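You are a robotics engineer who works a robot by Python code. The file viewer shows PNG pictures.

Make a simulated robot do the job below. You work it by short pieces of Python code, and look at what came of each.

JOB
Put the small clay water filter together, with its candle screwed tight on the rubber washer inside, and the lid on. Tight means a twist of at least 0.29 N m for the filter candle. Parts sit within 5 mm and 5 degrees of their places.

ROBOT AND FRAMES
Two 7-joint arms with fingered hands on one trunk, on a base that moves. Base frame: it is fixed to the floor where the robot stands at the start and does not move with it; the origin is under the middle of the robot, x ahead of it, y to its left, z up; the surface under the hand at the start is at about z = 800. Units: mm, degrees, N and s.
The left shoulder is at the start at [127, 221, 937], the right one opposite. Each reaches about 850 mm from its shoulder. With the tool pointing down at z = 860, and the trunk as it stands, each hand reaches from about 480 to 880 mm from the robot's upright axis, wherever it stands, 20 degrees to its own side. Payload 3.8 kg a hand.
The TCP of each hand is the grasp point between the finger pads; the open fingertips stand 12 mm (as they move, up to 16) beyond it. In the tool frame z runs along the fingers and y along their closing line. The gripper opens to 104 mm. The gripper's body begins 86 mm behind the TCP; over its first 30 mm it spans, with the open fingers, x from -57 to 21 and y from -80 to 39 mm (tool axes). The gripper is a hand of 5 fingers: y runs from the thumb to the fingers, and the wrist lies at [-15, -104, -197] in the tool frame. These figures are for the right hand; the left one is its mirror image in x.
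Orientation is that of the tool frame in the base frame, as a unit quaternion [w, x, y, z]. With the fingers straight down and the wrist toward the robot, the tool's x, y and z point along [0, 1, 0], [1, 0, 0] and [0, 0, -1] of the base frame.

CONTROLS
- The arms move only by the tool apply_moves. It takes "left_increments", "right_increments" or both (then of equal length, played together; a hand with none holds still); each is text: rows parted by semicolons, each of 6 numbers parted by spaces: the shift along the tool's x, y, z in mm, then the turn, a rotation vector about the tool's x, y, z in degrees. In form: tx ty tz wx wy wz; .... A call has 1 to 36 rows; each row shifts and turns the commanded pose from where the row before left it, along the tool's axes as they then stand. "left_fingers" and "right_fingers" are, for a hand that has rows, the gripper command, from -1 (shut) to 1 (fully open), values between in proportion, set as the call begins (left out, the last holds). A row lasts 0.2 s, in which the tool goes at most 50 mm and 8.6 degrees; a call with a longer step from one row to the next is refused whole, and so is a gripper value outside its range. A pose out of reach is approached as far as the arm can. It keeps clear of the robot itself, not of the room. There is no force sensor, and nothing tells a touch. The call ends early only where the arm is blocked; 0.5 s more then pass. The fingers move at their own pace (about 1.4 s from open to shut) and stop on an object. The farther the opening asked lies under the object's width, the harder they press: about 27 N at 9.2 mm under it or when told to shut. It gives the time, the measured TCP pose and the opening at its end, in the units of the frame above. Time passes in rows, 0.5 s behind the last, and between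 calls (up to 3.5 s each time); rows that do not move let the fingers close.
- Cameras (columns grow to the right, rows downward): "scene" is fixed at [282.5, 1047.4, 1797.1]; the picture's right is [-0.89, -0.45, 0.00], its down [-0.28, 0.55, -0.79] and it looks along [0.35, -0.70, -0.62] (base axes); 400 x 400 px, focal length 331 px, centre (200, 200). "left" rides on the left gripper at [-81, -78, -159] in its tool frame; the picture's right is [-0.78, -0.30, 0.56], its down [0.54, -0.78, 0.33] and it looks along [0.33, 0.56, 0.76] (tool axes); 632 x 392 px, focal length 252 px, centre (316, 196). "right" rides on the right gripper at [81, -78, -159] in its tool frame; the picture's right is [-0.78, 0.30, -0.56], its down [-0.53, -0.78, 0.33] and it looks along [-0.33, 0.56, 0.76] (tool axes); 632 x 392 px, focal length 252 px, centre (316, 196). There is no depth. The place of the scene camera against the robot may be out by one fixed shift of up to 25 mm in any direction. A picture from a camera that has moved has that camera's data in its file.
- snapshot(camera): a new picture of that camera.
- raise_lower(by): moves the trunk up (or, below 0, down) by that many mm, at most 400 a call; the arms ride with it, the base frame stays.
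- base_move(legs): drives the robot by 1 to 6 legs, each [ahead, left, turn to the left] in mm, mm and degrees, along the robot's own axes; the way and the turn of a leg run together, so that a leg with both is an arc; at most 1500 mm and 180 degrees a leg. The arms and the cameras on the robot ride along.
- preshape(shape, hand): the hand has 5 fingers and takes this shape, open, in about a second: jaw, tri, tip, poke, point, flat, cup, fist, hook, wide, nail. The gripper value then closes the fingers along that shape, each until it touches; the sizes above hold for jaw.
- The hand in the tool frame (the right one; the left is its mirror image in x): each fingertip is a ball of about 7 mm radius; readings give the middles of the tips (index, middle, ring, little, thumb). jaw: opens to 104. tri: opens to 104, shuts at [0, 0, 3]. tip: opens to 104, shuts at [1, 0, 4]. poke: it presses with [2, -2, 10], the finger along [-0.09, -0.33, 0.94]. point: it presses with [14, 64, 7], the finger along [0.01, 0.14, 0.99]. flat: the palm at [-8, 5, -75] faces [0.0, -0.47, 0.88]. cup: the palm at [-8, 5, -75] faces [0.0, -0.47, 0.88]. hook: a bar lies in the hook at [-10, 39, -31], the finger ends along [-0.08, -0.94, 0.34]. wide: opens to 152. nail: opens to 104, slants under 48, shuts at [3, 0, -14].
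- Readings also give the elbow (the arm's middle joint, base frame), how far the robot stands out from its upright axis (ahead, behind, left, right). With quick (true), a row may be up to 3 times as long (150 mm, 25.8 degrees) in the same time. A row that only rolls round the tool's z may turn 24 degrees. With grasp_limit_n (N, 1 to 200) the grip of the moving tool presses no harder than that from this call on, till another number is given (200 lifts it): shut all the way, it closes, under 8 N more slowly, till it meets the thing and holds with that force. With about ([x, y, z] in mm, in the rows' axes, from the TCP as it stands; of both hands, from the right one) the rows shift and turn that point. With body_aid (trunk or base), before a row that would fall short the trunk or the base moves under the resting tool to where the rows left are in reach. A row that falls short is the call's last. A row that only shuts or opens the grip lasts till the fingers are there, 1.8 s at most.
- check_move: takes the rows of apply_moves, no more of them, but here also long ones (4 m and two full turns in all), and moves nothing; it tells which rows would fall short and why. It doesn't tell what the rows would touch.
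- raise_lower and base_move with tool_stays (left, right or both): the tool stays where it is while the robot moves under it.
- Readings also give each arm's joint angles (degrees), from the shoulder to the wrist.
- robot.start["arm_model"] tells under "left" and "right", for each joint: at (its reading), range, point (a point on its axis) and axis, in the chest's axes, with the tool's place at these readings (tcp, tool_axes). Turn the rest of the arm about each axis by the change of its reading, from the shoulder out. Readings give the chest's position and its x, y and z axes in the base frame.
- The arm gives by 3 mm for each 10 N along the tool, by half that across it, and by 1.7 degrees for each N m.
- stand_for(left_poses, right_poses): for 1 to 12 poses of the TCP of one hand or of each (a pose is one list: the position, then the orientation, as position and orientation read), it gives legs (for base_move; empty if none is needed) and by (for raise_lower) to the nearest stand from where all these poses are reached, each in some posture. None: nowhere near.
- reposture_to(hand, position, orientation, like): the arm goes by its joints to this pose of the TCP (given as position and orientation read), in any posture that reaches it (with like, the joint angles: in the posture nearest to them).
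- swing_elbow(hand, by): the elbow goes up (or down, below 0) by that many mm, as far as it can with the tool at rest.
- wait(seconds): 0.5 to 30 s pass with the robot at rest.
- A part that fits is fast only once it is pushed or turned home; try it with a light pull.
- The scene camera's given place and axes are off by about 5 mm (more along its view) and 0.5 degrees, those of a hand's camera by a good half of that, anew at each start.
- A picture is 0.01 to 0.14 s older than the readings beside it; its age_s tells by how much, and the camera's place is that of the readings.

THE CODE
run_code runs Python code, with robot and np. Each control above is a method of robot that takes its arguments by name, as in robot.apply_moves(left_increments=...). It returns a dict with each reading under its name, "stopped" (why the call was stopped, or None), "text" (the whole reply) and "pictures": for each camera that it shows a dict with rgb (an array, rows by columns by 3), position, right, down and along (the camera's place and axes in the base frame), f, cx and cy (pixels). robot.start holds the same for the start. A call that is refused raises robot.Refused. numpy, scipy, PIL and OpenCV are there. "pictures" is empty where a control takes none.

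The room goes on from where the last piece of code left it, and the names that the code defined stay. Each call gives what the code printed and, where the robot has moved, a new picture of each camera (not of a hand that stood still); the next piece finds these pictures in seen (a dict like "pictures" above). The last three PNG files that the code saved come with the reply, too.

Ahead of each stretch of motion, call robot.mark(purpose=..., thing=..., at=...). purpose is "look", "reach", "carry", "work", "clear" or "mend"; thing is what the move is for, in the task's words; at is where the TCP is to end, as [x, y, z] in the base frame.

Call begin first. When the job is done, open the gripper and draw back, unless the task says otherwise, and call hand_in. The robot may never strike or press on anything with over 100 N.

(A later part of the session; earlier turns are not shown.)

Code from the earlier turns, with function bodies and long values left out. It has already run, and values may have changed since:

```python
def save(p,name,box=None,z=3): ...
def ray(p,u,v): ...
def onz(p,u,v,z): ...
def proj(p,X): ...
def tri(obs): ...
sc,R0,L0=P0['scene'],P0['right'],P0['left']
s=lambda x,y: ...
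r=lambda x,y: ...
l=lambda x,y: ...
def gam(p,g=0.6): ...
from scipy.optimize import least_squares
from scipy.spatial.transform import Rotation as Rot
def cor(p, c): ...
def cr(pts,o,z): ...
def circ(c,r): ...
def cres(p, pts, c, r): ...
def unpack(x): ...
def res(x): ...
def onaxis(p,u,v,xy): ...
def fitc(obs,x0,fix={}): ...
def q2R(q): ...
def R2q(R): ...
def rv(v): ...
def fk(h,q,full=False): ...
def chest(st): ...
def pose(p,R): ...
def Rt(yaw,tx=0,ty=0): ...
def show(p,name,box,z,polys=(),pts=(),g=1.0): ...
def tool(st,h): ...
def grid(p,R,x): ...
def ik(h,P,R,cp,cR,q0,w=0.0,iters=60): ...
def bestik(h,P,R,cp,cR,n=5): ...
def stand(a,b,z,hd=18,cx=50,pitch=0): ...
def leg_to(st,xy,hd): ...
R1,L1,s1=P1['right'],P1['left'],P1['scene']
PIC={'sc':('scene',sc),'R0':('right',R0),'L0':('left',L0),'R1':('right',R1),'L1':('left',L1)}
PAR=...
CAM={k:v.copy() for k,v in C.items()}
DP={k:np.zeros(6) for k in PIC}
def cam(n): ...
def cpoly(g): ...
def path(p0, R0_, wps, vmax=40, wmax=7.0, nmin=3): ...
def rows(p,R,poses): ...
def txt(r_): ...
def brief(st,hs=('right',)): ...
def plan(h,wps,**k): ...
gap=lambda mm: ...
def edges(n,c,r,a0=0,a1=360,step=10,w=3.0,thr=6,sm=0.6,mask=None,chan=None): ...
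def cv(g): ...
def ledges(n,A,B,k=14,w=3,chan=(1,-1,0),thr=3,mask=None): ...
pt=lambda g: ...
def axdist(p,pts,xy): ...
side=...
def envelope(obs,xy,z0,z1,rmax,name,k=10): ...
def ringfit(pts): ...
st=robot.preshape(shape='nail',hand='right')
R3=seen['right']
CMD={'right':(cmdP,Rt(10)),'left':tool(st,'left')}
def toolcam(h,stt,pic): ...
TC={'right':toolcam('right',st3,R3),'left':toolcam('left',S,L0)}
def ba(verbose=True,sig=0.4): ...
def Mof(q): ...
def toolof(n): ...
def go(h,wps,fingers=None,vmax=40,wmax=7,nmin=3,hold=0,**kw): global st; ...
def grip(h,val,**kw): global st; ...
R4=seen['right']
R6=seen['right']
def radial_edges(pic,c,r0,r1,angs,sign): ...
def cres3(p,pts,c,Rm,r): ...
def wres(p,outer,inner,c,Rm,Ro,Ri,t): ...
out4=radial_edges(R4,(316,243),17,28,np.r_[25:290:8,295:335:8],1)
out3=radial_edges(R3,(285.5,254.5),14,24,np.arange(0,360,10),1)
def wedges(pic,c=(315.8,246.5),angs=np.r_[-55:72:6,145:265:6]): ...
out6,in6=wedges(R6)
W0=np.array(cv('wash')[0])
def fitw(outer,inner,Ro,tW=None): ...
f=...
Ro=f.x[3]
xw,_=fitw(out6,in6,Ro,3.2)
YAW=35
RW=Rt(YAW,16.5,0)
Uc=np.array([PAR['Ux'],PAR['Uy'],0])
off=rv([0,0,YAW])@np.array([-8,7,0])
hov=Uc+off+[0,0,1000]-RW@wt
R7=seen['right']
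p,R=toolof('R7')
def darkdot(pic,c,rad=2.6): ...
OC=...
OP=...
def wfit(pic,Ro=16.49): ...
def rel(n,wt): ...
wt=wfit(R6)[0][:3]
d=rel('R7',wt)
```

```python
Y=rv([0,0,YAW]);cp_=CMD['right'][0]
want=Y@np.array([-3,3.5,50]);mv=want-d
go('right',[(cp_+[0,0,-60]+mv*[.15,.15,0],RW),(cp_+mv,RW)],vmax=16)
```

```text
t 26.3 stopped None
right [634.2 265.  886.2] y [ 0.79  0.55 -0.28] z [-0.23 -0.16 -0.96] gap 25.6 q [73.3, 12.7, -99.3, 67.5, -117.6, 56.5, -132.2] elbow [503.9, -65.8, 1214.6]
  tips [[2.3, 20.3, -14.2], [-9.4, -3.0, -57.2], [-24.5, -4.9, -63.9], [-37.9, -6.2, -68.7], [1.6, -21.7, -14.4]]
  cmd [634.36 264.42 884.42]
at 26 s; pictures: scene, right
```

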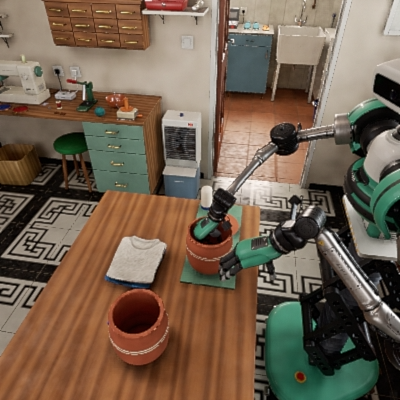

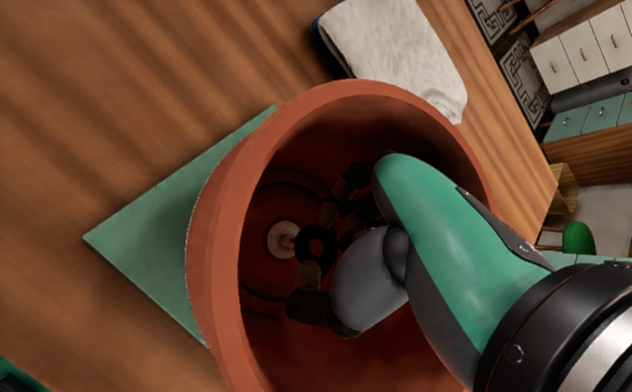

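```python
def avg(c,n=6):
    ps=[robot.snapshot(camera=c)['pictures'][c] for _ in range(n)]
    q=dict(ps[-1]);q['rgb']=np.mean([p['rgb'].astype(float) for p in ps],0)
    print('spread',np.std([p['position'] for p in ps],0),np.std([p['rgb'].astype(float) for p in ps],0).mean());return q
R8=avg('right');st8=st;PIC['R8']=('right',R8)
def boost(p,k=2.5,g=.6):
    q=dict(p);q['rgb']=(255*np.clip(p['rgb']*k/255.,0,1)**g).astype(np.uint8);return q
p,R=toolof('R8');print(p)
def wpoly(n,wt,tilt=(0,-2.6),t=1.6):
    p,R=toolof(n);Rm=rv([*tilt,0]);return [(p+(wt+circ([0,0,s_],r_)@Rm.T)@R.T,'yellow') for r_ in(16.3,7) for s_ in(-t,t)]
show(boost(cam('R8')),'r.png',(258,210,345,280),13,wpoly('R8',wt)+[(cpoly('seat'),'cyan')],[(pt('stud'),'cyan')])
save(boost(R8),'r2.png',(258,210,345,280),13)
s8=avg('scene',4);save(gam(s8,.7),'s.png',(175,150,265,280),8)
```

```text
spread [0. 0. 0.] 2.7282395440534484
[633.03 264.38 886.19]
spread [0. 0. 0.] 0.6003902870263813
at 26 s; pictures: r.png, r2.png, s.png
```

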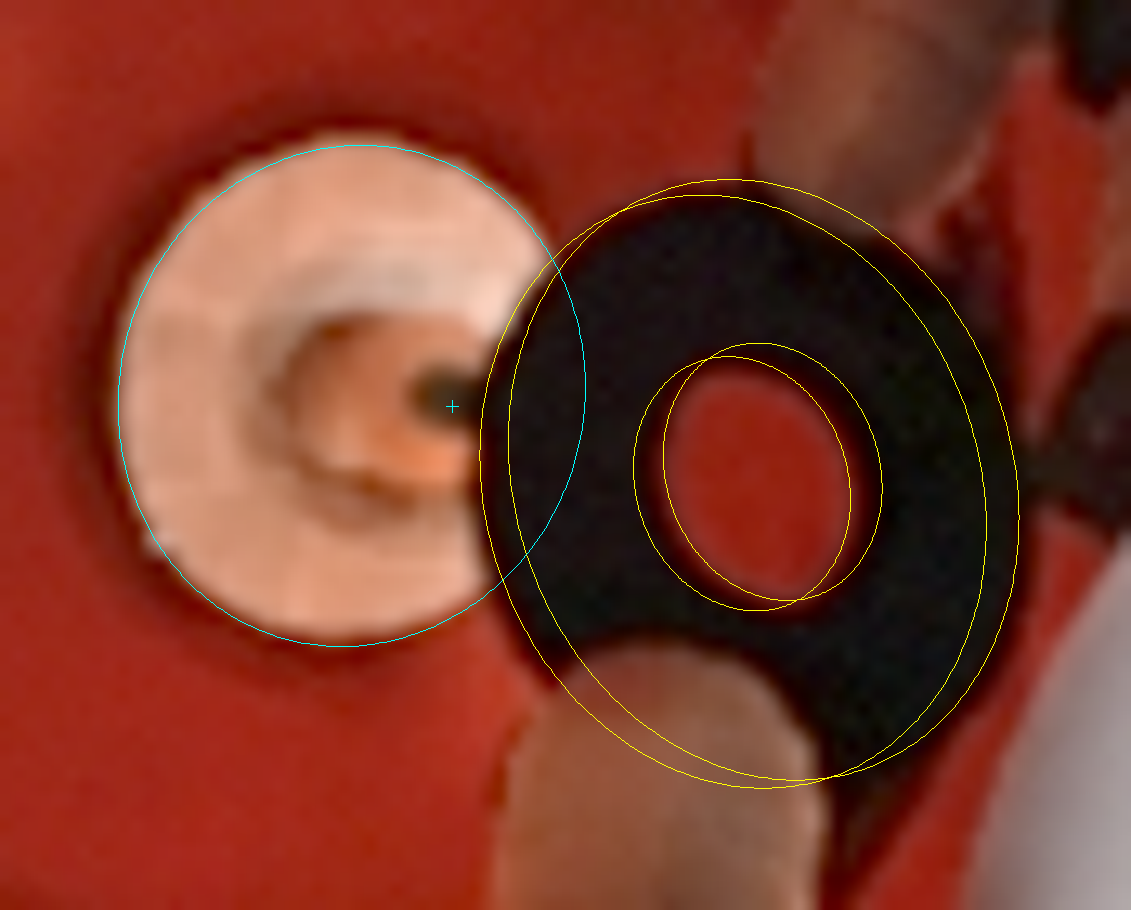

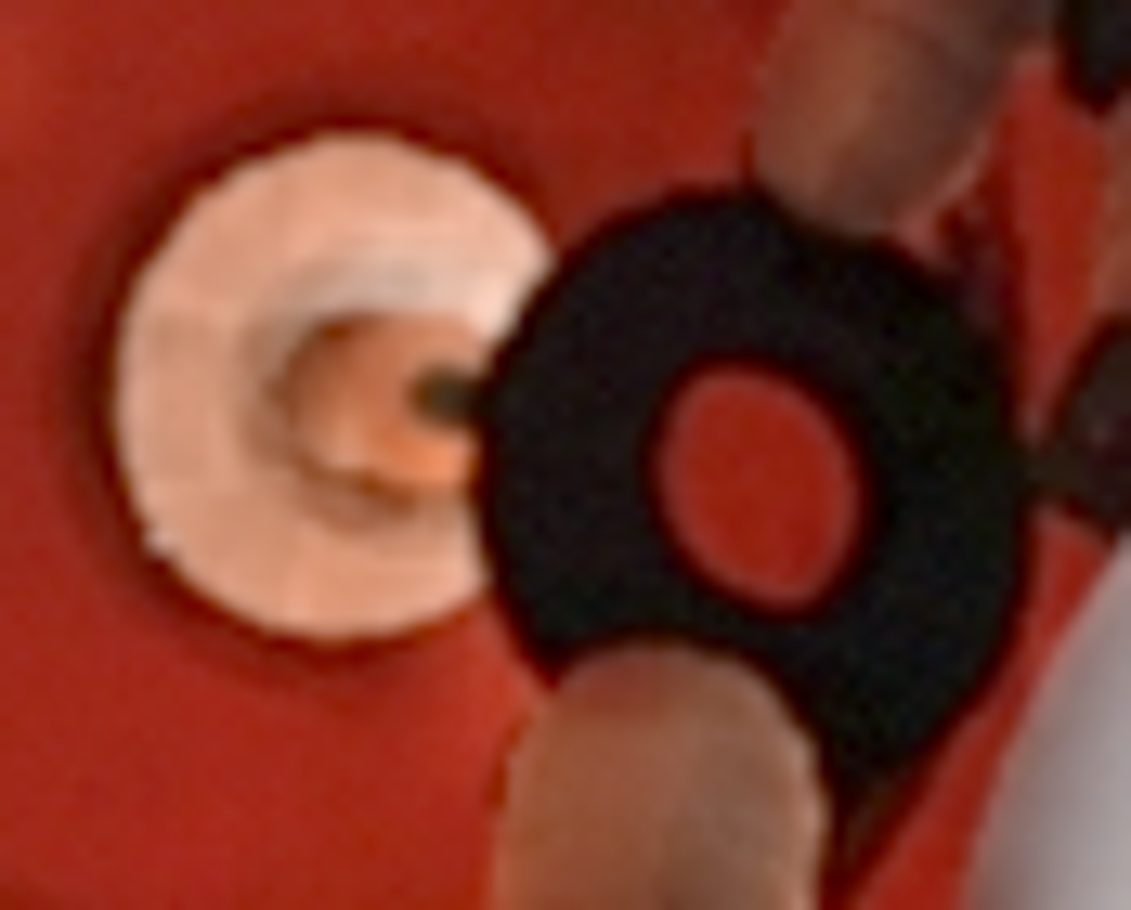

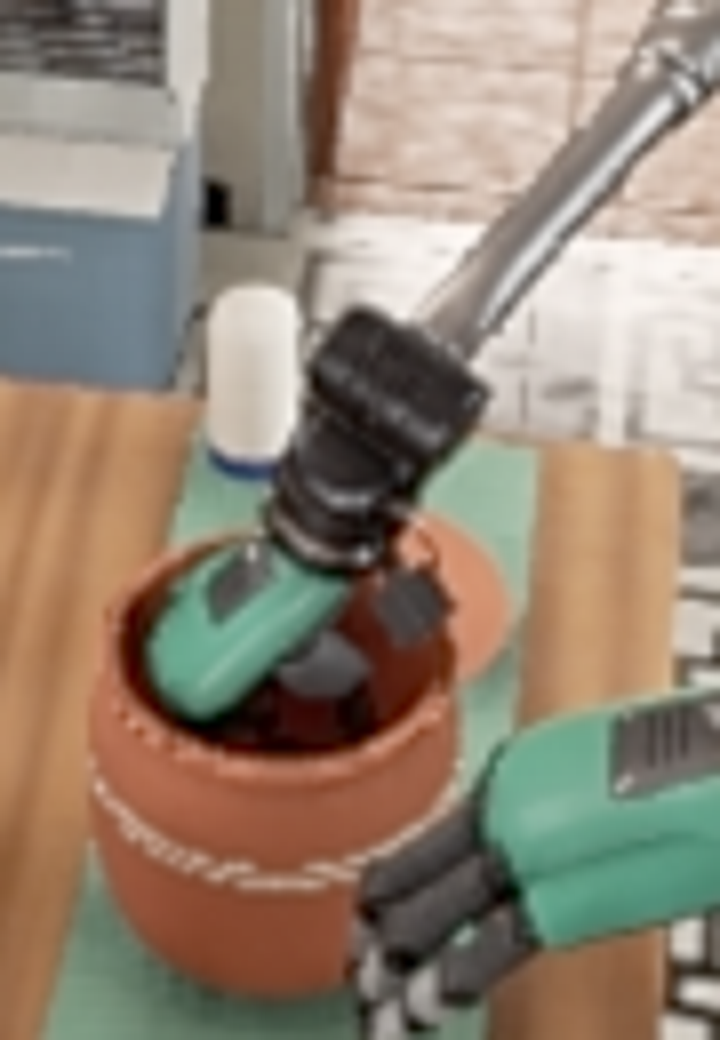

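```python
OC=[o for o in OC if not(o[0]=='R7' and o[1]=='Uo')]
OC+=[['R8','seat',edges('R8',*cv('seat'),step=10,w=2.5,mask=lambda u:u[0]<291 or (u[1]<226 and u[0]<298))],
     ['R8','Ui',edges('R8',*cv('Ui'),step=4,w=3.5,mask=lambda u:u[0]<262 and 170<u[1]<340)],
     ['R8','fr',edges('R8',*cv('fr'),step=10,w=.01)]][:2]
OP.append(['R8','stud',(258+443/13,210+397/13)])
ba()
def red(p):
    q=dict(p);q['rgb']=np.repeat(p['rgb'][...,:1].astype(float)*3,3,2);return q
def wfit2(pic,angs=np.r_[25:65:6,130:160:6,222:262:6,-50:-35:6],z0=None,Ro=16.49):
    o=radial_edges(red(pic),(316.2,247),16,28,angs,1);i=radial_edges(red(pic),(316.2,247),4,14,np.arange(0,360,12),-1)
    f=least_squares(lambda x:np.r_[wres(cor(TC['right'],CAM['right']),o,i,x[:3],rv([x[3],x[4],0]),Ro,x[5],3.2),(x[2]+10.9)/3,x[3]/10,(x[4]+2.6)/10],[1,-2,-11,0,0,6.8],loss='cauchy',f_scale=.3);return f.x,len(o),len(i),np.median(np.abs(f.fun))
for q in(R6,R7,R8):print(wfit2(q))
wt=wfit2(R8)[0][:3];d=rel('R8',wt)
print('stud r',axdist(cam('R8'),cr([(380,313),(430,313),(410,492),(440,490)],(258,210),13),[PAR['Ux'],PAR['Uy']]))
print('stud r',axdist(cam('R7'),cr([(545,335),(545,585),(480,345),(470,560)],(247,215),24),[PAR['Ux'],PAR['Uy']]))
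```

```text
Traceback (most recent call last):
  File "code36", line 5, in <module>
    ['R8','fr',edges('R8',*cv('fr'),step=10,w=.01)]][:2]
               ~~~~~^^^^^^^^^^^^^^^^^^^^^^^^^^^^^^
  File "code17", line 14, in edges
    g=np.linalg.norm(np.gradient(pr,.1,axis=0),axis=1) if chan is None else np.abs(np.gradient(pr@np.array(chan),.1))
                     ~~~~~~~~~~~^^^^^^^^^^^^^^
ValueError: Shape of array too small to calculate a numerical gradient, at least (edge_order + 1) elements are required.
at 26 s; pictures: none, as the robot has not moved
```

```python
OC+=[['R8','seat',edges('R8',*cv('seat'),step=10,w=2.5,mask=lambda u:u[0]<291 or (u[1]<226 and u[0]<298))],
     ['R8','Ui',edges('R8',*cv('Ui'),step=4,w=3.5,mask=lambda u:u[0]<262 and 170<u[1]<340)]]
OP.append(['R8','stud',(258+443/13,210+397/13)])
ba()
def red(p):
    q=dict(p);q['rgb']=np.repeat(p['rgb'][...,:1].astype(float)*3,3,2);return q
def wfit2(pic,angs=np.r_[25:65:6,130:160:6,222:262:6,-50:-35:6],Ro=16.49):
    o=radial_edges(red(pic),(316.2,247),16,28,angs,1);i=radial_edges(red(pic),(316.2,247),4,14,np.arange(0,360,12),-1)
    f=least_squares(lambda x:np.r_[wres(cor(TC['right'],CAM['right']),o,i,x[:3],rv([x[3],x[4],0]),Ro,x[5],3.2),(x[2]+10.9)/3,x[3]/10,(x[4]+2.6)/10],[1,-2,-11,0,0,6.8],loss='cauchy',f_scale=.3);return f.x,len(o),len(i),np.median(np.abs(f.fun))
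for q in(R6,R7,R8):print(wfit2(q))
wt=wfit2(R8)[0][:3];d=rel('R8',wt)
print('stud r',axdist(cam('R8'),cr([(380,313),(430,313),(410,492),(440,490)],(258,210),13),[PAR['Ux'],PAR['Uy']]))
print('stud r',axdist(cam('R7'),cr([(545,335),(545,585),(480,345),(470,560)],(247,215),24),[PAR['Ux'],PAR['Uy']]))
```

```text
Ux 637.1±1.4, Uy 265.8±0.9, Uz 975.4±2.5, Uro 80.4±0.3, Uri 70.4±0.2, seatz 826.9±2.8, seatr 18.1±0.1, studz 844.5±2.9, Ldx 680.2±1.5, Ldy 69.5±1.0, Ldz 824.2±2.6, Ldr 82.1±0.4, Wx 702.1±1.7, Wy -58.0±1.2, Wz 815.9±2.6, Wr 17.0±0.1, Lx 679.6±1.8, Ly 655.6±1.8, Lz 967.2±2.9, Lro 78.1±0.6, Lri 66.4±0.5, matz 808.9±3.0, c1x 646.5±1.6, c1y -111.4±1.7, c2x 499.5±1.9, c2y 337.1±1.6, c3x 691.0±1.9, c3y 399.0±1.4, pegx 618.1±1.7, pegy 133.6±1.2, pegz 819.3±3.5, knz 867.6±2.8, frz 826.6±2.9, frr 55.5±0.3, pinx 722.8±1.7, piny 167.9±1.5, pinz 823.8±2.8
{'scene': array([  0.  ,  -0.54,  -0.09,  10.22,   6.45, -10.57]), 'right': array([ 0.39,  0.23,  0.  ,  1.65, -1.61,  3.49]), 'left': array([ 0.1 , -0.13,  0.26,  2.39,  0.92, -7.84])}
[('R1', 'Ui', 1.2)]
(array([  0.2 ,  -1.38, -10.66,  -0.06,  -2.53,   6.83]), 21, 30, np.float64(0.06180840801648835))
(array([-1.78, -0.65, -8.78, -2.72, -8.  ,  6.62]), 22, 30, np.float64(0.20537142438113198))
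(array([  0.57,  -2.37, -11.84,  -1.64,  -8.48,   6.55]), 22, 30, np.float64(0.07030319931434503))
washer [633.41 265.28 898.78] minus stud [-3.73 -0.47 54.27] in yaw frame (fwd,left) [-3.33  1.75 54.27]
stud r [[ -5.46 830.38]
 [ -5.71 840.38]
 [  6.74 841.83]
 [  6.22 847.08]]
stud r [[ -6.46 841.94]
 [  6.6  847.72]
 [ -5.77 829.63]
 [  5.93 833.14]]
at 26 s; pictures: none, as the robot has not moved
```

```python
cp_=CMD['right'][0]
mv=np.array([0,0,10])-d+Y@np.array([-.1,.3,0])
go('right',[(cp_+mv*[.9,.9,.55],RW),(cp_+mv,RW)],vmax=9)
R9=avg('right');st9=st;PIC['R9']=('right',R9)
p,R=toolof('R9');print(p);rel('R9',wt)
show(boost(cam('R9')),'r.png',(270,210,350,280),13,wpoly('R9',wt,(-1.6,-8))+[(cpoly('seat'),'cyan'),(cpoly('Ui'),'lime')],[(pt('stud'),'cyan')])
save(boost(R9),'r2.png',(270,210,350,280),13)
s9=avg('scene',3);save(gam(s9,.7),'s.png',(175,160,265,280),8)
```

```text
t 28.1 stopped None
right [637.6 265.2 840.4] y [ 0.79  0.55 -0.28] z [-0.23 -0.16 -0.96] gap 25.5 q [69.0, 9.1, -100.7, 59.2, -118.3, 51.5, -134.6] elbow [490.0, -51.2, 1191.9]
  tips [[2.3, 20.3, -14.2], [-9.4, -3.0, -57.2], [-24.5, -4.9, -63.9], [-37.9, -6.2, -68.7], [1.6, -21.7, -14.4]]
  cmd [637.84 265.08 840.15]
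spread [0. 0. 0.] 2.798143520724547
[636.12 263.17 840.84]
washer [636.63 264.24 852.87] minus stud [-0.51 -1.52  8.36] in yaw frame (fwd,left) [-1.29 -0.95  8.36]
spread [0. 0. 0.] 0.5348950065869845
at 28 s; pictures: scene, right, r.png, r2.png, s.png
```

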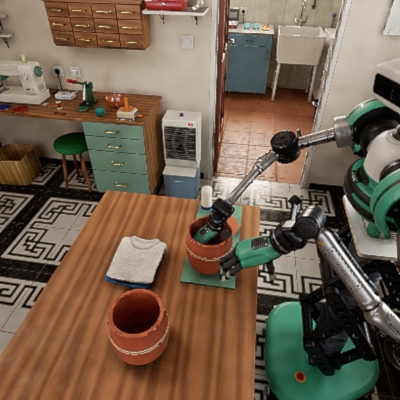

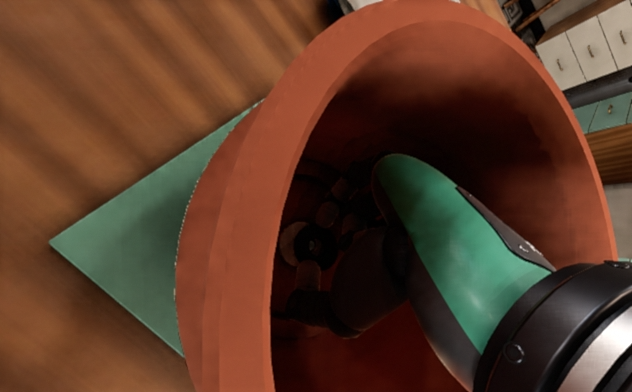

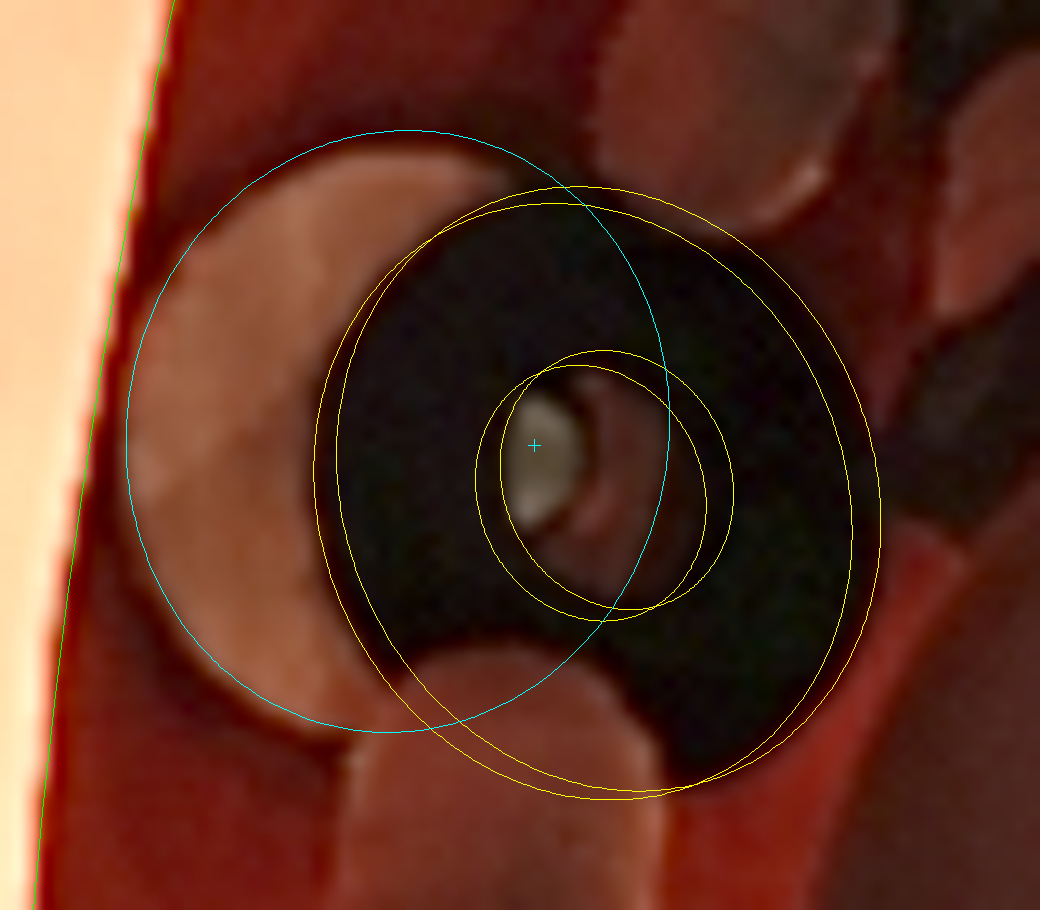

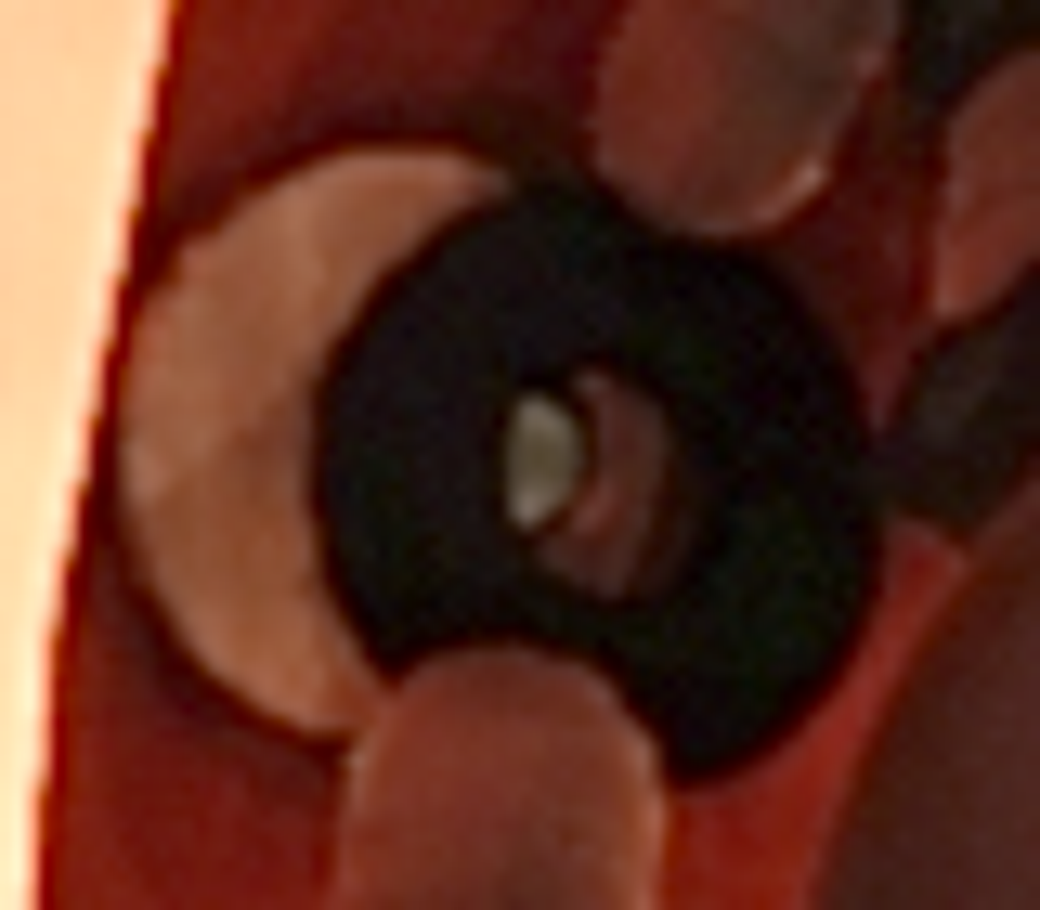

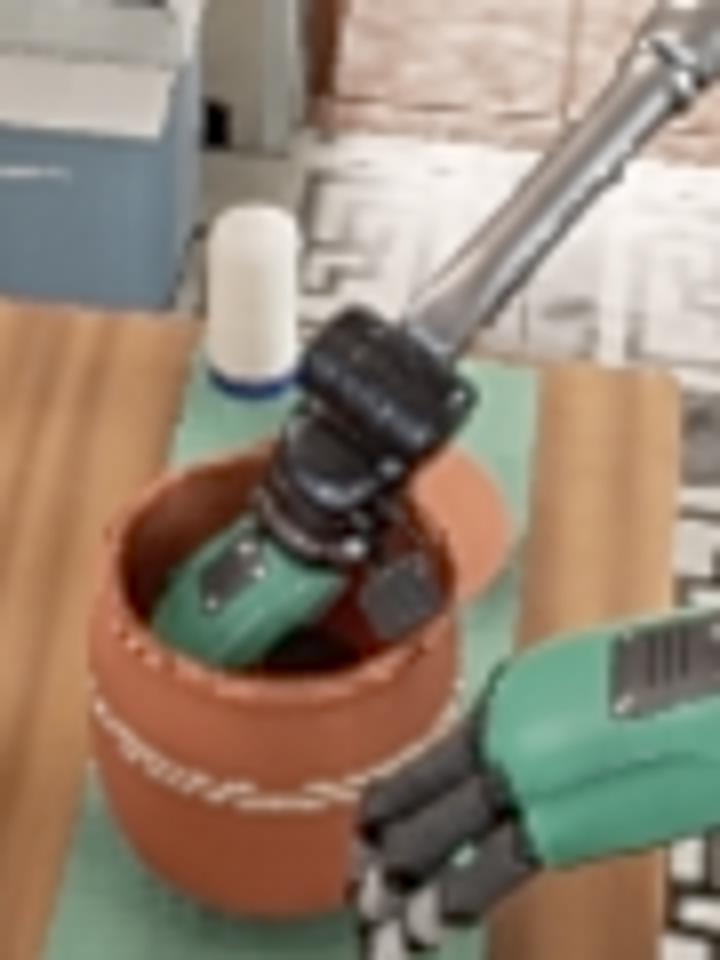

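```python
OC+=[['R9','seat',edges('R9',*cv('seat'),step=8,w=3,mask=lambda u:(u[0]<292 and u[1]>250) or (u[1]<232 and u[0]<305))],
     ['R9','Ui',edges('R9',*cv('Ui'),step=3,w=3.5,mask=lambda u:u[0]<320 and 120<u[1]<380)]]
OP.append(['R9','stud',(270+528/13,210+461/13)])
ba();d=rel('R9',wt);print(DP['R8'],DP['R9'])
d2=rel('R9',np.array([0,-1.9,-10.8]))
```

```text
Ux 637.6±1.4, Uy 265.5±0.9, Uz 973.8±2.5, Uro 80.7±0.3, Uri 70.5±0.2, seatz 825.6±2.8, seatr 18.1±0.1, studz 842.9±2.9, Ldx 680.6±1.5, Ldy 69.2±1.1, Ldz 823.4±2.6, Ldr 82.2±0.4, Wx 702.7±1.7, Wy -58.5±1.2, Wz 814.9±2.7, Wr 17.1±0.1, Lx 680.1±1.8, Ly 656.1±1.8, Lz 965.9±2.9, Lro 78.2±0.6, Lri 66.5±0.5, matz 807.6±3.0, c1x 647.0±1.6, c1y -112.2±1.7, c2x 499.7±1.9, c2y 336.7±1.6, c3x 691.5±1.9, c3y 398.9±1.4, pegx 618.6±1.7, pegy 133.1±1.2, pegz 817.9±3.6, knz 866.7±2.9, frz 824.9±2.9, frr 55.6±0.3, pinx 723.0±1.7, piny 167.4±1.5, pinz 823.5±2.9
{'scene': array([  0.01,  -0.53,  -0.1 ,   9.7 ,   7.18, -11.17]), 'right': array([ 0.41,  0.22, -0.02,  1.74, -1.58,  4.07]), 'left': array([ 0.11, -0.14,  0.2 ,  3.11,  1.19, -7.26])}
[]
washer [636.44 265.32 854.22] minus stud [-1.21 -0.2  11.31] in yaw frame (fwd,left) [-1.1   0.53 11.31]
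[ 0.01  0.03  0.01  0.07  0.25 -0.33] [ 0.08 -0.05  0.02  0.2  -0.82 -1.43]
washer [636.9  264.95 853.09] minus stud [-0.74 -0.57 10.17] in yaw frame (fwd,left) [-0.94 -0.04 10.17]
at 28 s; pictures: none, as the robot has not moved
```

```python
cp_=CMD['right'][0]
mv=Y@np.array([1.0,-.2,-14.5])
go('right',[(cp_+mv*[1,1,.35],RW),(cp_+mv,RW)],vmax=3)
R10=avg('right');st10=st;PIC['R10']=('right',R10)
p,R=toolof('R10');print(p);rel('R10',wt)
show(boost(cam('R10'),4),'r.png',(280,210,360,280),13,wpoly('R10',wt,(-1.6,-8))+[(cpoly('seat'),'cyan'),(cpoly('Ui'),'lime')],[(pt('stud'),'cyan')])
save(boost(R10,4),'r2.png',(280,210,360,280),13)
```

```text
t 29.8 stopped None
right [638.  265.3 827.7] y [ 0.78  0.55 -0.28] z [-0.23 -0.16 -0.96] gap 25.7 q [67.6, 7.5, -101.0, 55.8, -118.3, 49.9, -135.7] elbow [486.3, -42.4, 1183.2]
  tips [[2.1, 18.4, -14.2], [-9.4, -3.0, -57.2], [-24.5, -4.9, -63.9], [-37.9, -6.2, -68.7], [1.6, -21.7, -14.4]]
  cmd [638.77 265.49 825.65]
spread [0. 0. 0.] 2.328732950058381
[637.76 264.51 828.01]
washer [638.27 265.59 840.04] minus stud [ 0.62  0.07 -2.87] in yaw frame (fwd,left) [ 0.55 -0.3  -2.87]
at 30 s; pictures: scene, right, r.png, r2.png
```

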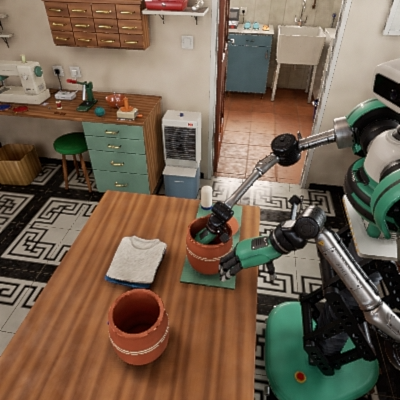

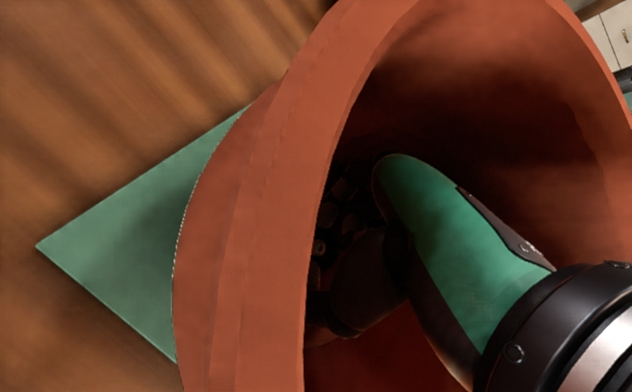

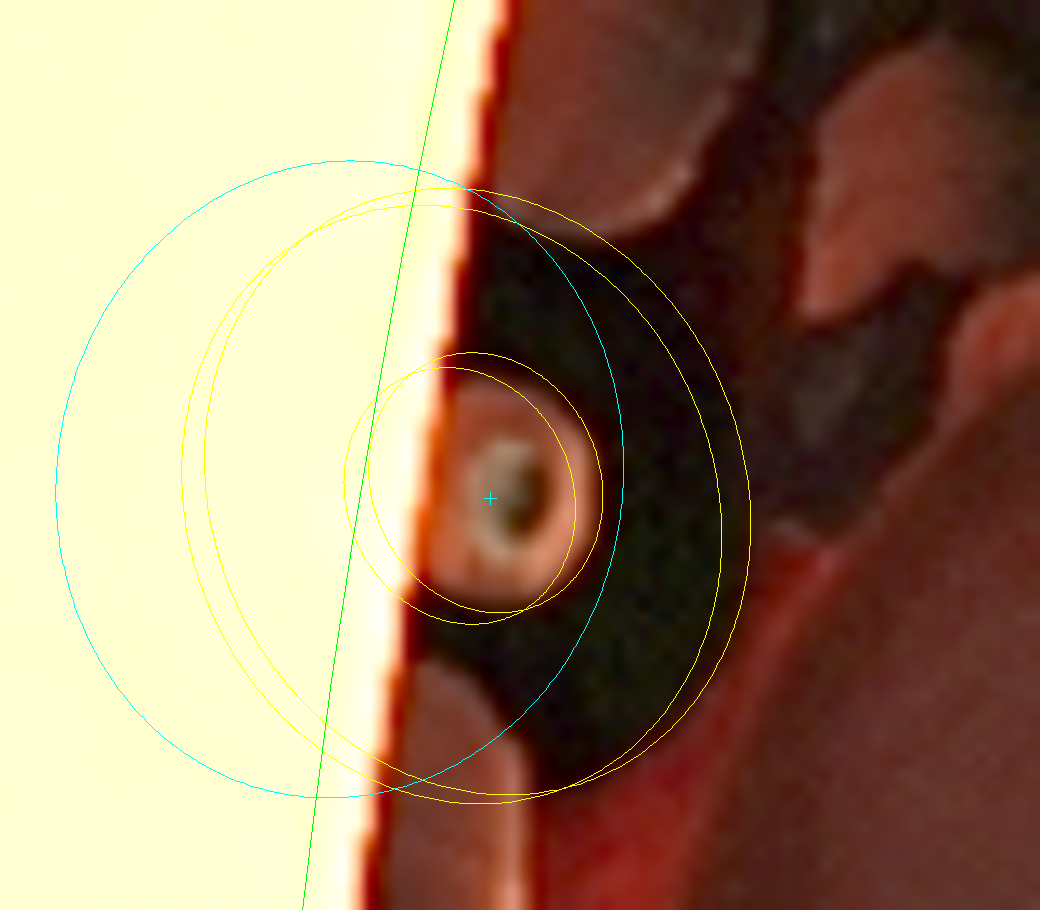

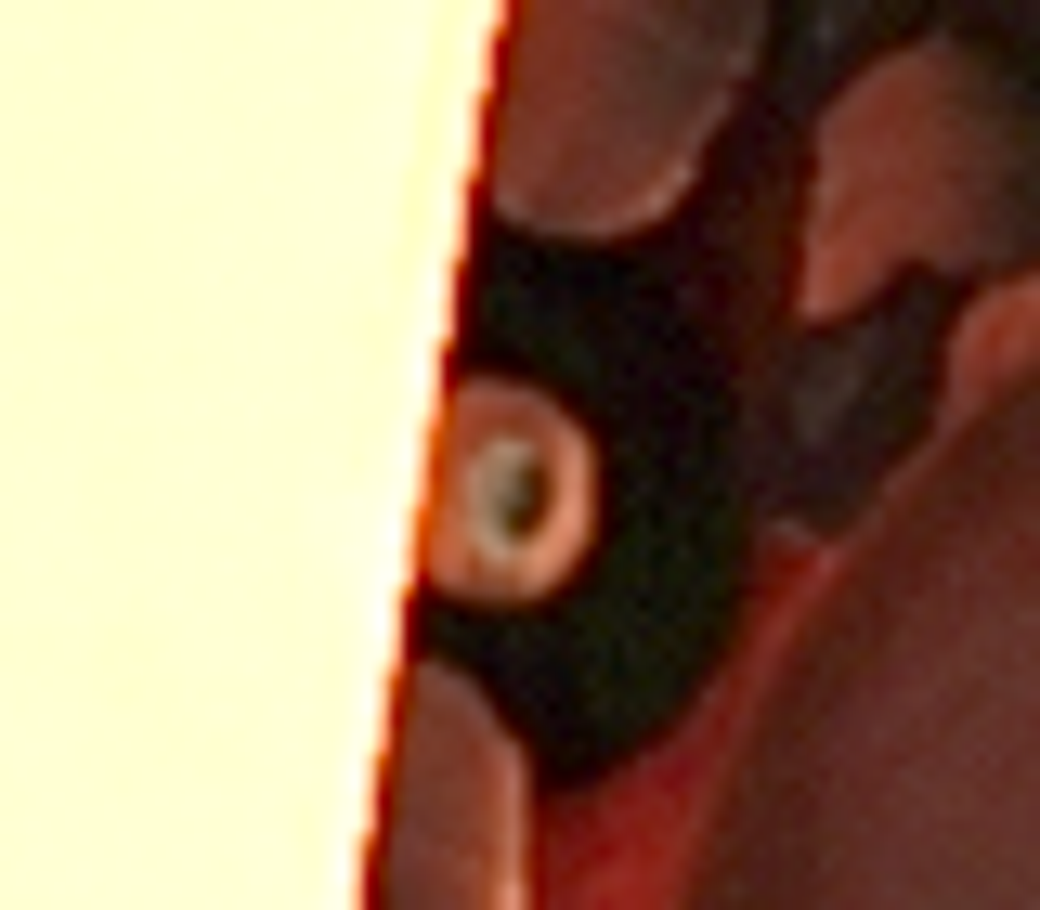

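```python
cp_=CMD['right'][0]
go('right',[(cp_+[0,0,-4.5],RW)],vmax=2.5,nmin=2)
robot.mark(purpose="clear",thing="rubber washer",at=[float(v) for v in cp_+[-8,0,75]])
grip('right',gap(44))
```

```text
t 30.7 stopped None
right [637.4 266.1 824. ] y [ 0.78  0.55 -0.28] z [-0.23 -0.16 -0.96] gap 26.2 q [67.3, 7.1, -101.0, 55.0, -118.3, 49.5, -136.0] elbow [486.2, -43.0, 1183.4]
  tips [[3.2, 18.7, -14.2], [-9.4, -3.0, -57.2], [-24.5, -4.9, -63.9], [-37.9, -6.2, -68.7], [2.0, -22.5, -14.4]]
  cmd [638.77 265.49 821.15]
t 32.2 stopped None
right [637.9 266.  822.2] y [ 0.78  0.55 -0.28] z [-0.23 -0.16 -0.96] gap 44.2 q [67.1, 7.0, -101.1, 54.7, -118.3, 49.3, -136.0] elbow [484.6, -42.9, 1183.2]
  tips [[2.2, 29.2, -13.9], [-9.3, -3.9, -48.7], [-24.8, -6.4, -56.0], [-36.0, -7.9, -62.1], [0.8, -30.8, -14.7]]
at 32 s; pictures: scene, right
```

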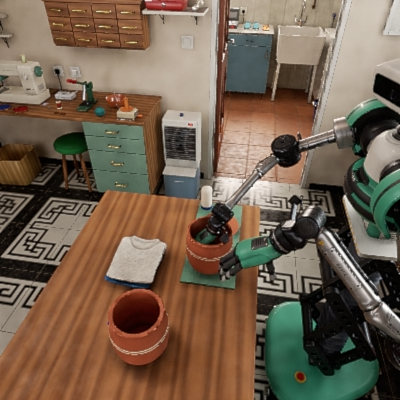

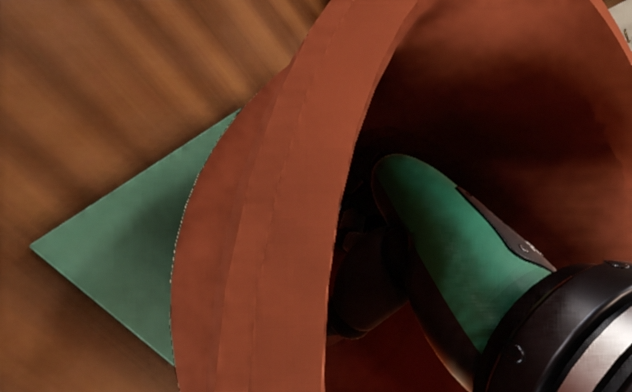

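```python
cp_=CMD['right'][0]
robot.mark(purpose="clear",thing="rubber washer",at=[float(v) for v in cp_+Y@np.array([-2,5,175])])
go('right',[(cp_+Y@np.array([-1,1,30]),RW),(cp_+Y@np.array([-2,5,80]),RW),(cp_+Y@np.array([-2,5,175]),RW)],vmax=22)
R11=avg('right',4);st11=st;PIC['R11']=('right',R11)
show(boost(cam('R11'),1.5),'r.png',(235,200,305,270),13,[(cpoly('seat'),'cyan')],[(pt('stud'),'cyan')])
```

```text
t 34.6 stopped None
right [632.9 269.  997.4] y [ 0.78  0.55 -0.28] z [-0.23 -0.16 -0.96] gap 44.3 q [83.4, 16.9, -94.8, 77.8, -111.0, 67.3, -131.6] elbow [516.8, -84.0, 1267.2]
  tips [[2.2, 29.2, -13.9], [-9.4, -3.7, -47.2], [-25.1, -6.7, -55.0], [-35.6, -9.2, -62.2], [0.8, -30.8, -14.7]]
  cmd [634.26 268.44 996.15]
spread [0. 0. 0.] 4.622094197436138
at 35 s; pictures: scene, right, r.png
```

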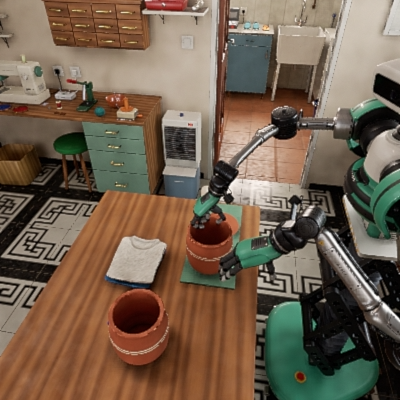

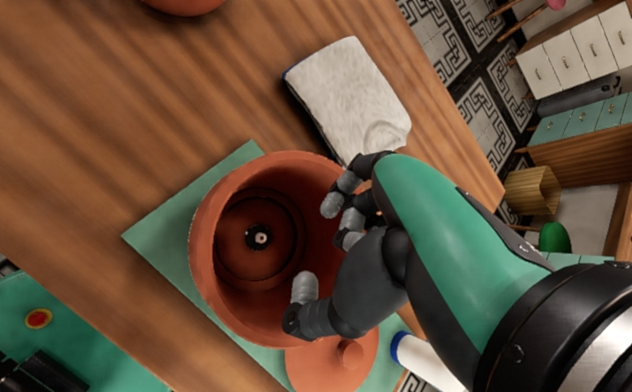

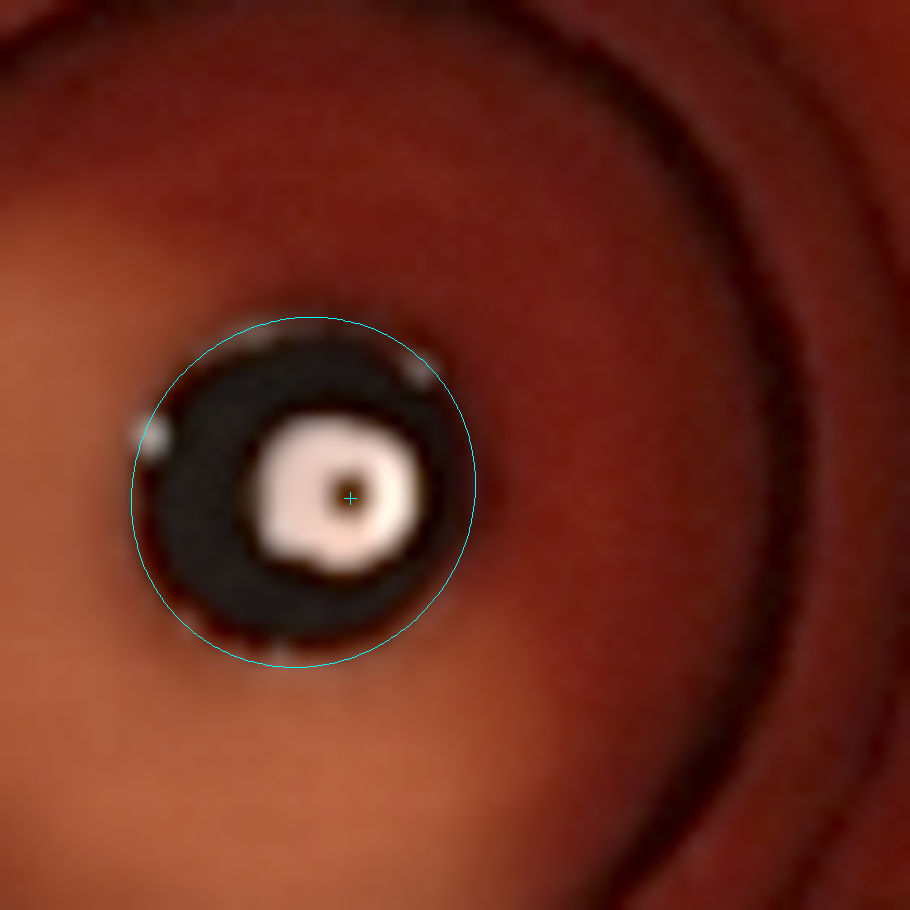

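```python
robot.mark(purpose="reach",thing="upper pot (to hold it)",at=[623,296,905])
st=robot.preshape(shape='wide',hand='left');print(st['left_fingertips'],st['left_finger_gap'],st['left_position'],st['left_orientation'])
def Rhold(az,pitch):
    z=rv([0,0,az+180])@rv([0,pitch,0])@np.array([1.,0,0]);y=rv([0,0,az-90])@np.array([1.,0,0]);return np.stack([np.cross(y,z),y,z],1)
cp,cR=chest(st);Uc=np.array([PAR['Ux'],PAR['Uy'],0])
for az in(100,115,130):
    for pi in(0,15):
        P=Uc+rv([0,0,az])@np.array([33,0,905]);q,e_,m,el=ik('left',P,Rhold(az,pi),cp,cR,st['left_joint angles'],0.1,150);print(az,pi,q.round(),round(e_,1),round(m),el.round())
# candle outline
side+=[('R3',cr([(905,385),(980,315),(1040,260)],(0,0),3)),('R3',cr([(1010,517),(1150,418)],(0,0),3))]
save(gam(R3,1),'r.png',(275,70,410,195),9)
save(gam(R4,1),'r2.png',(300,15,470,175),7)
```

```text
[[-5.9, 81.0, -13.2], [11.3, 80.0, -10.3], [27.3, 81.0, -14.5], [45.1, 74.9, -33.9], [-0.5, -83.4, -14.5]] 148.7 [413.3, 525.6, 1151.1] [-0.001, 0.59, 0.808, 0.0]
100 0 [ 26.   1.   7.  40.  98. -69. -27.] 0.0 24 [ 234.  360. 1056.]
100 15 [ 20.   9.  -8.  59.  96. -56. -17.] 0.0 32 [ 195.  383. 1044.]
115 0 [  9.  -0.   2.  63. 106. -51. -25.] 0.0 23 [ 163.  327. 1023.]
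115 15 [  7.  11. -11.  77.  95. -36.  -9.] 0.0 34 [ 134.  370. 1025.]
130 0 [ -1.  -6.   2.  75. 111. -35. -31.] 0.0 17 [ 120.  284. 1016.]
130 15 [  6.  27. -35.  88.  56.   1.  50.] 0.0 50 [ 103.  430. 1043.]
at 36 s; pictures: scene, left, r.png, r2.png
```

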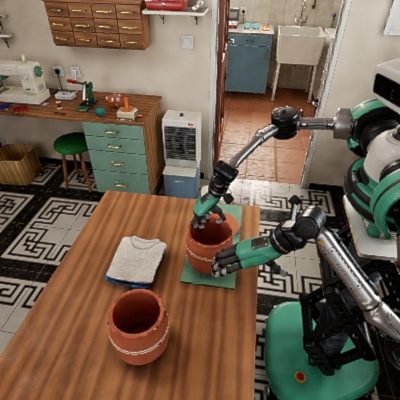

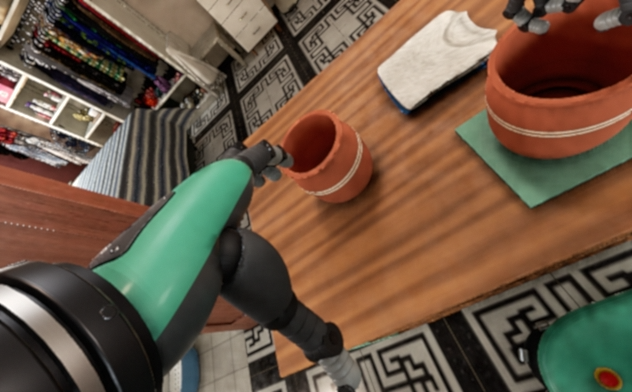

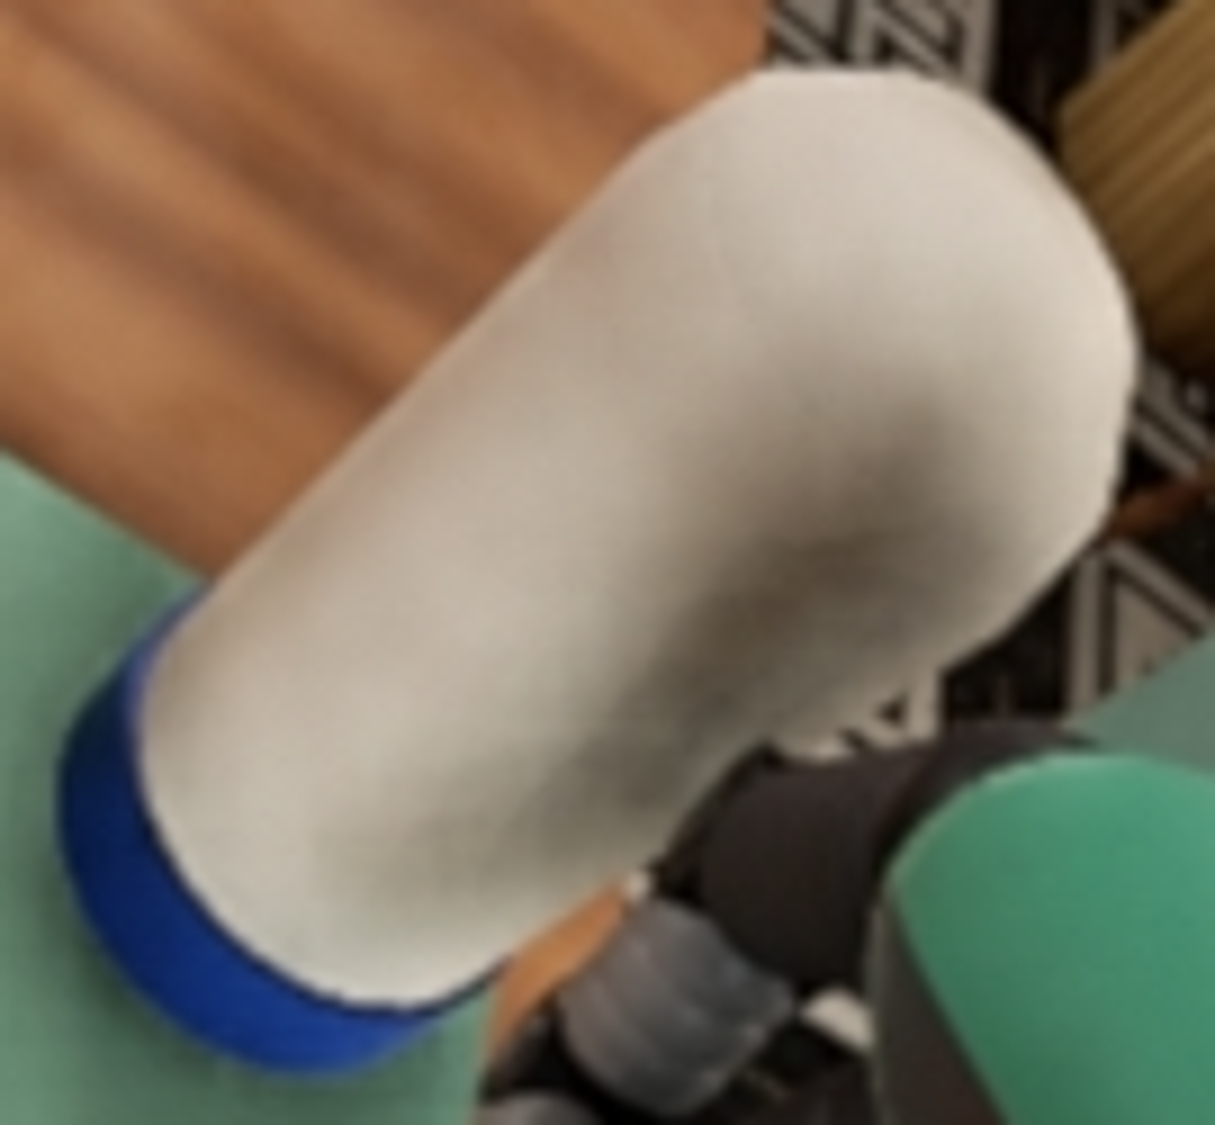

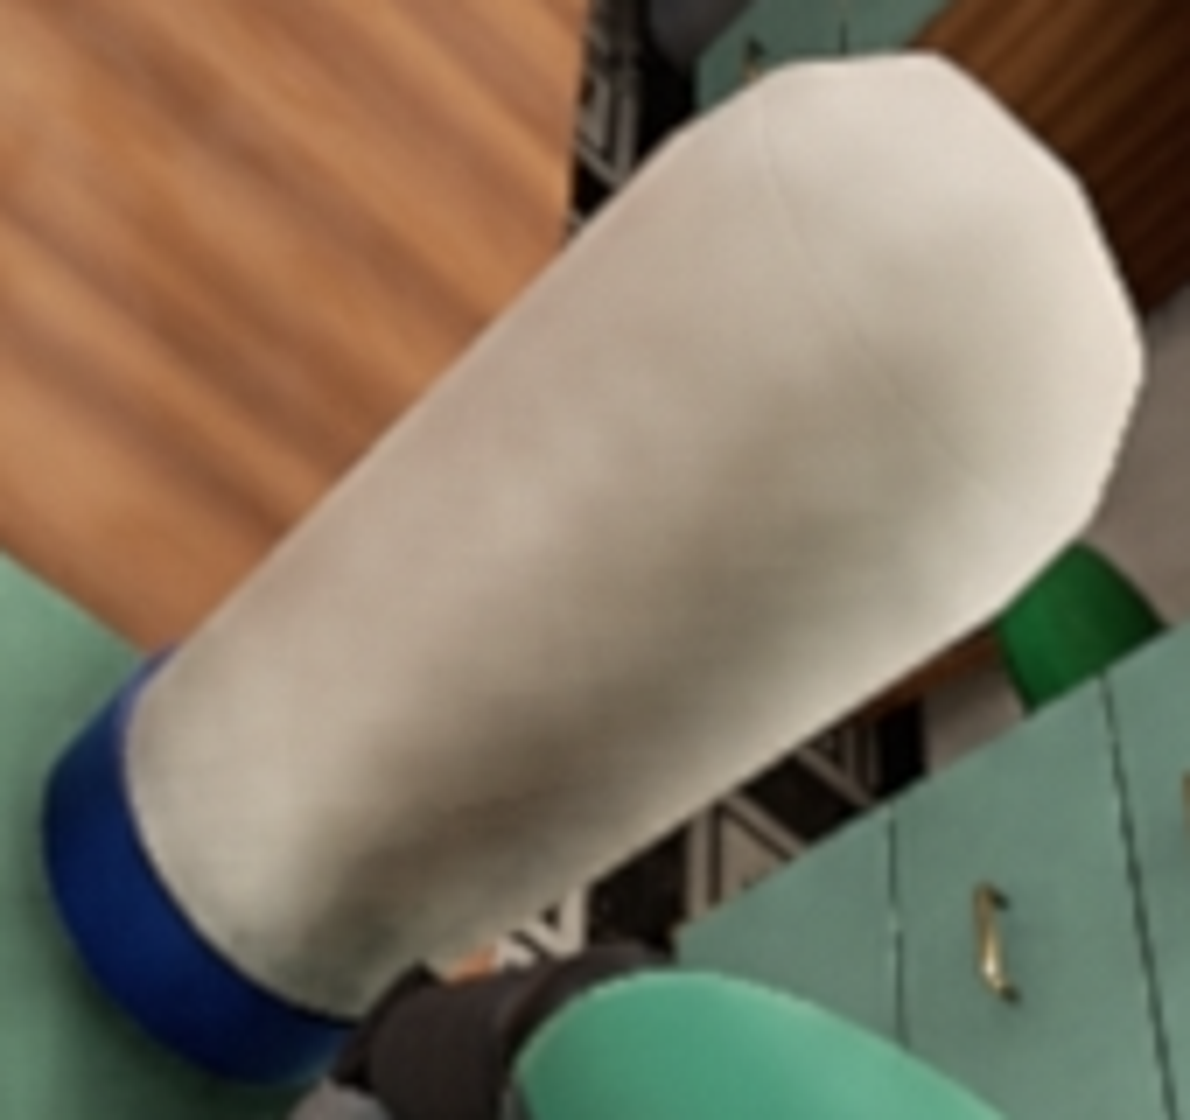

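```python
side=side[:4]+[('R3',cr([(250,545),(400,400),(600,197)],(275,70),9)),('R3',cr([(530,940),(830,742),(990,640)],(275,70),9)),
  ('R4',cr([(220,605),(420,400),(660,152)],(300,15),7)),('R4',cr([(620,870),(800,745),(990,617)],(300,15),7))]
f=least_squares(lambda x:np.concatenate([np.abs(axdist(cam(n),pts,x[:2])[:,0])-x[2] for n,pts in side]),[790,-23,25]);print(f.x,f.fun.round(1));CX=f.x[:2];CR=f.x[2]
fx={0:CX[0],1:CX[1]}
bb=[(cam('R3'),cr([(58,800),(85,905),(160,1005),(240,1060),(315,1076)],(275,70),9)),(cam('R4'),cr([(42,835),(70,925),(130,1005),(200,1060),(265,1087)],(300,15),7)),(cam('R2'),cr([(201,350),(212,410),(260,468),(320,492)],(215,120),6))]
bt=[(cam('R3'),cr([(138,730),(160,825),(230,920),(320,985),(400,1006)],(275,70),9)),(cam('R4'),cr([(124,750),(150,850),(210,935),(290,995),(350,1015)],(300,15),7))]
print('blue bottom',fitc(bb,[*CX,812,27],fx),fitc(bb,[*CX,812,27]));print('white foot',fitc(bt,[*CX,830,25],fx))
top=[('R4',cr([(675,137),(785,65),(860,58),(935,55),(1010,120),(1080,185),(1143,360),(1120,450),(1090,522),(1000,610)],(300,15),7)),('R3',cr([(650,145),(755,73),(900,70),(1020,135),(1110,270),(1138,360),(1105,520)],(275,70),9))]
envelope(top,CX,880,950,50,'c.png')
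# pot profile from the side views
sil=[('L1',np.array([(485.3,95),(486,112),(492,132),(503,146),(520,154.5),(545,158.5)]))]
sil+=[('L0',cr([(215,800),(300,905),(400,985),(500,1045),(650,1080),(800,1050),(930,955),(1010,830),(1040,680),(1020,570),(985,470),(940,360),(880,275)],(310,70),9))]
sil+=[('R0',cr([(20,775),(100,865),(200,965),(350,1050),(500,1090),(620,1100),(800,1075),(950,995),(1040,870),(1085,700)],(0,50),7))]
envelope(sil,Uc[:2],800,1000,110,'p.png',5)
```

```text
[795.91 -25.66  25.79] [ 0.8  1.   0.8  1.   0.5 -0.2 -0.7 -0.7 -0.7 -0.9  0.4 -0.3 -0.5 -0.3 -0.2  0.1 -0.1 -0.3 -0.4  0.6  0.1 -0. ]
blue bottom (array([795.9, -25.7, 814.2,  30.5]), 0.38) (array([792. , -25.2, 815.5,  28. ]), 0.19)
white foot (array([795.9, -25.7, 827.8,  27. ]), 0.36)
at 36 s; pictures: c.png, p.png
```

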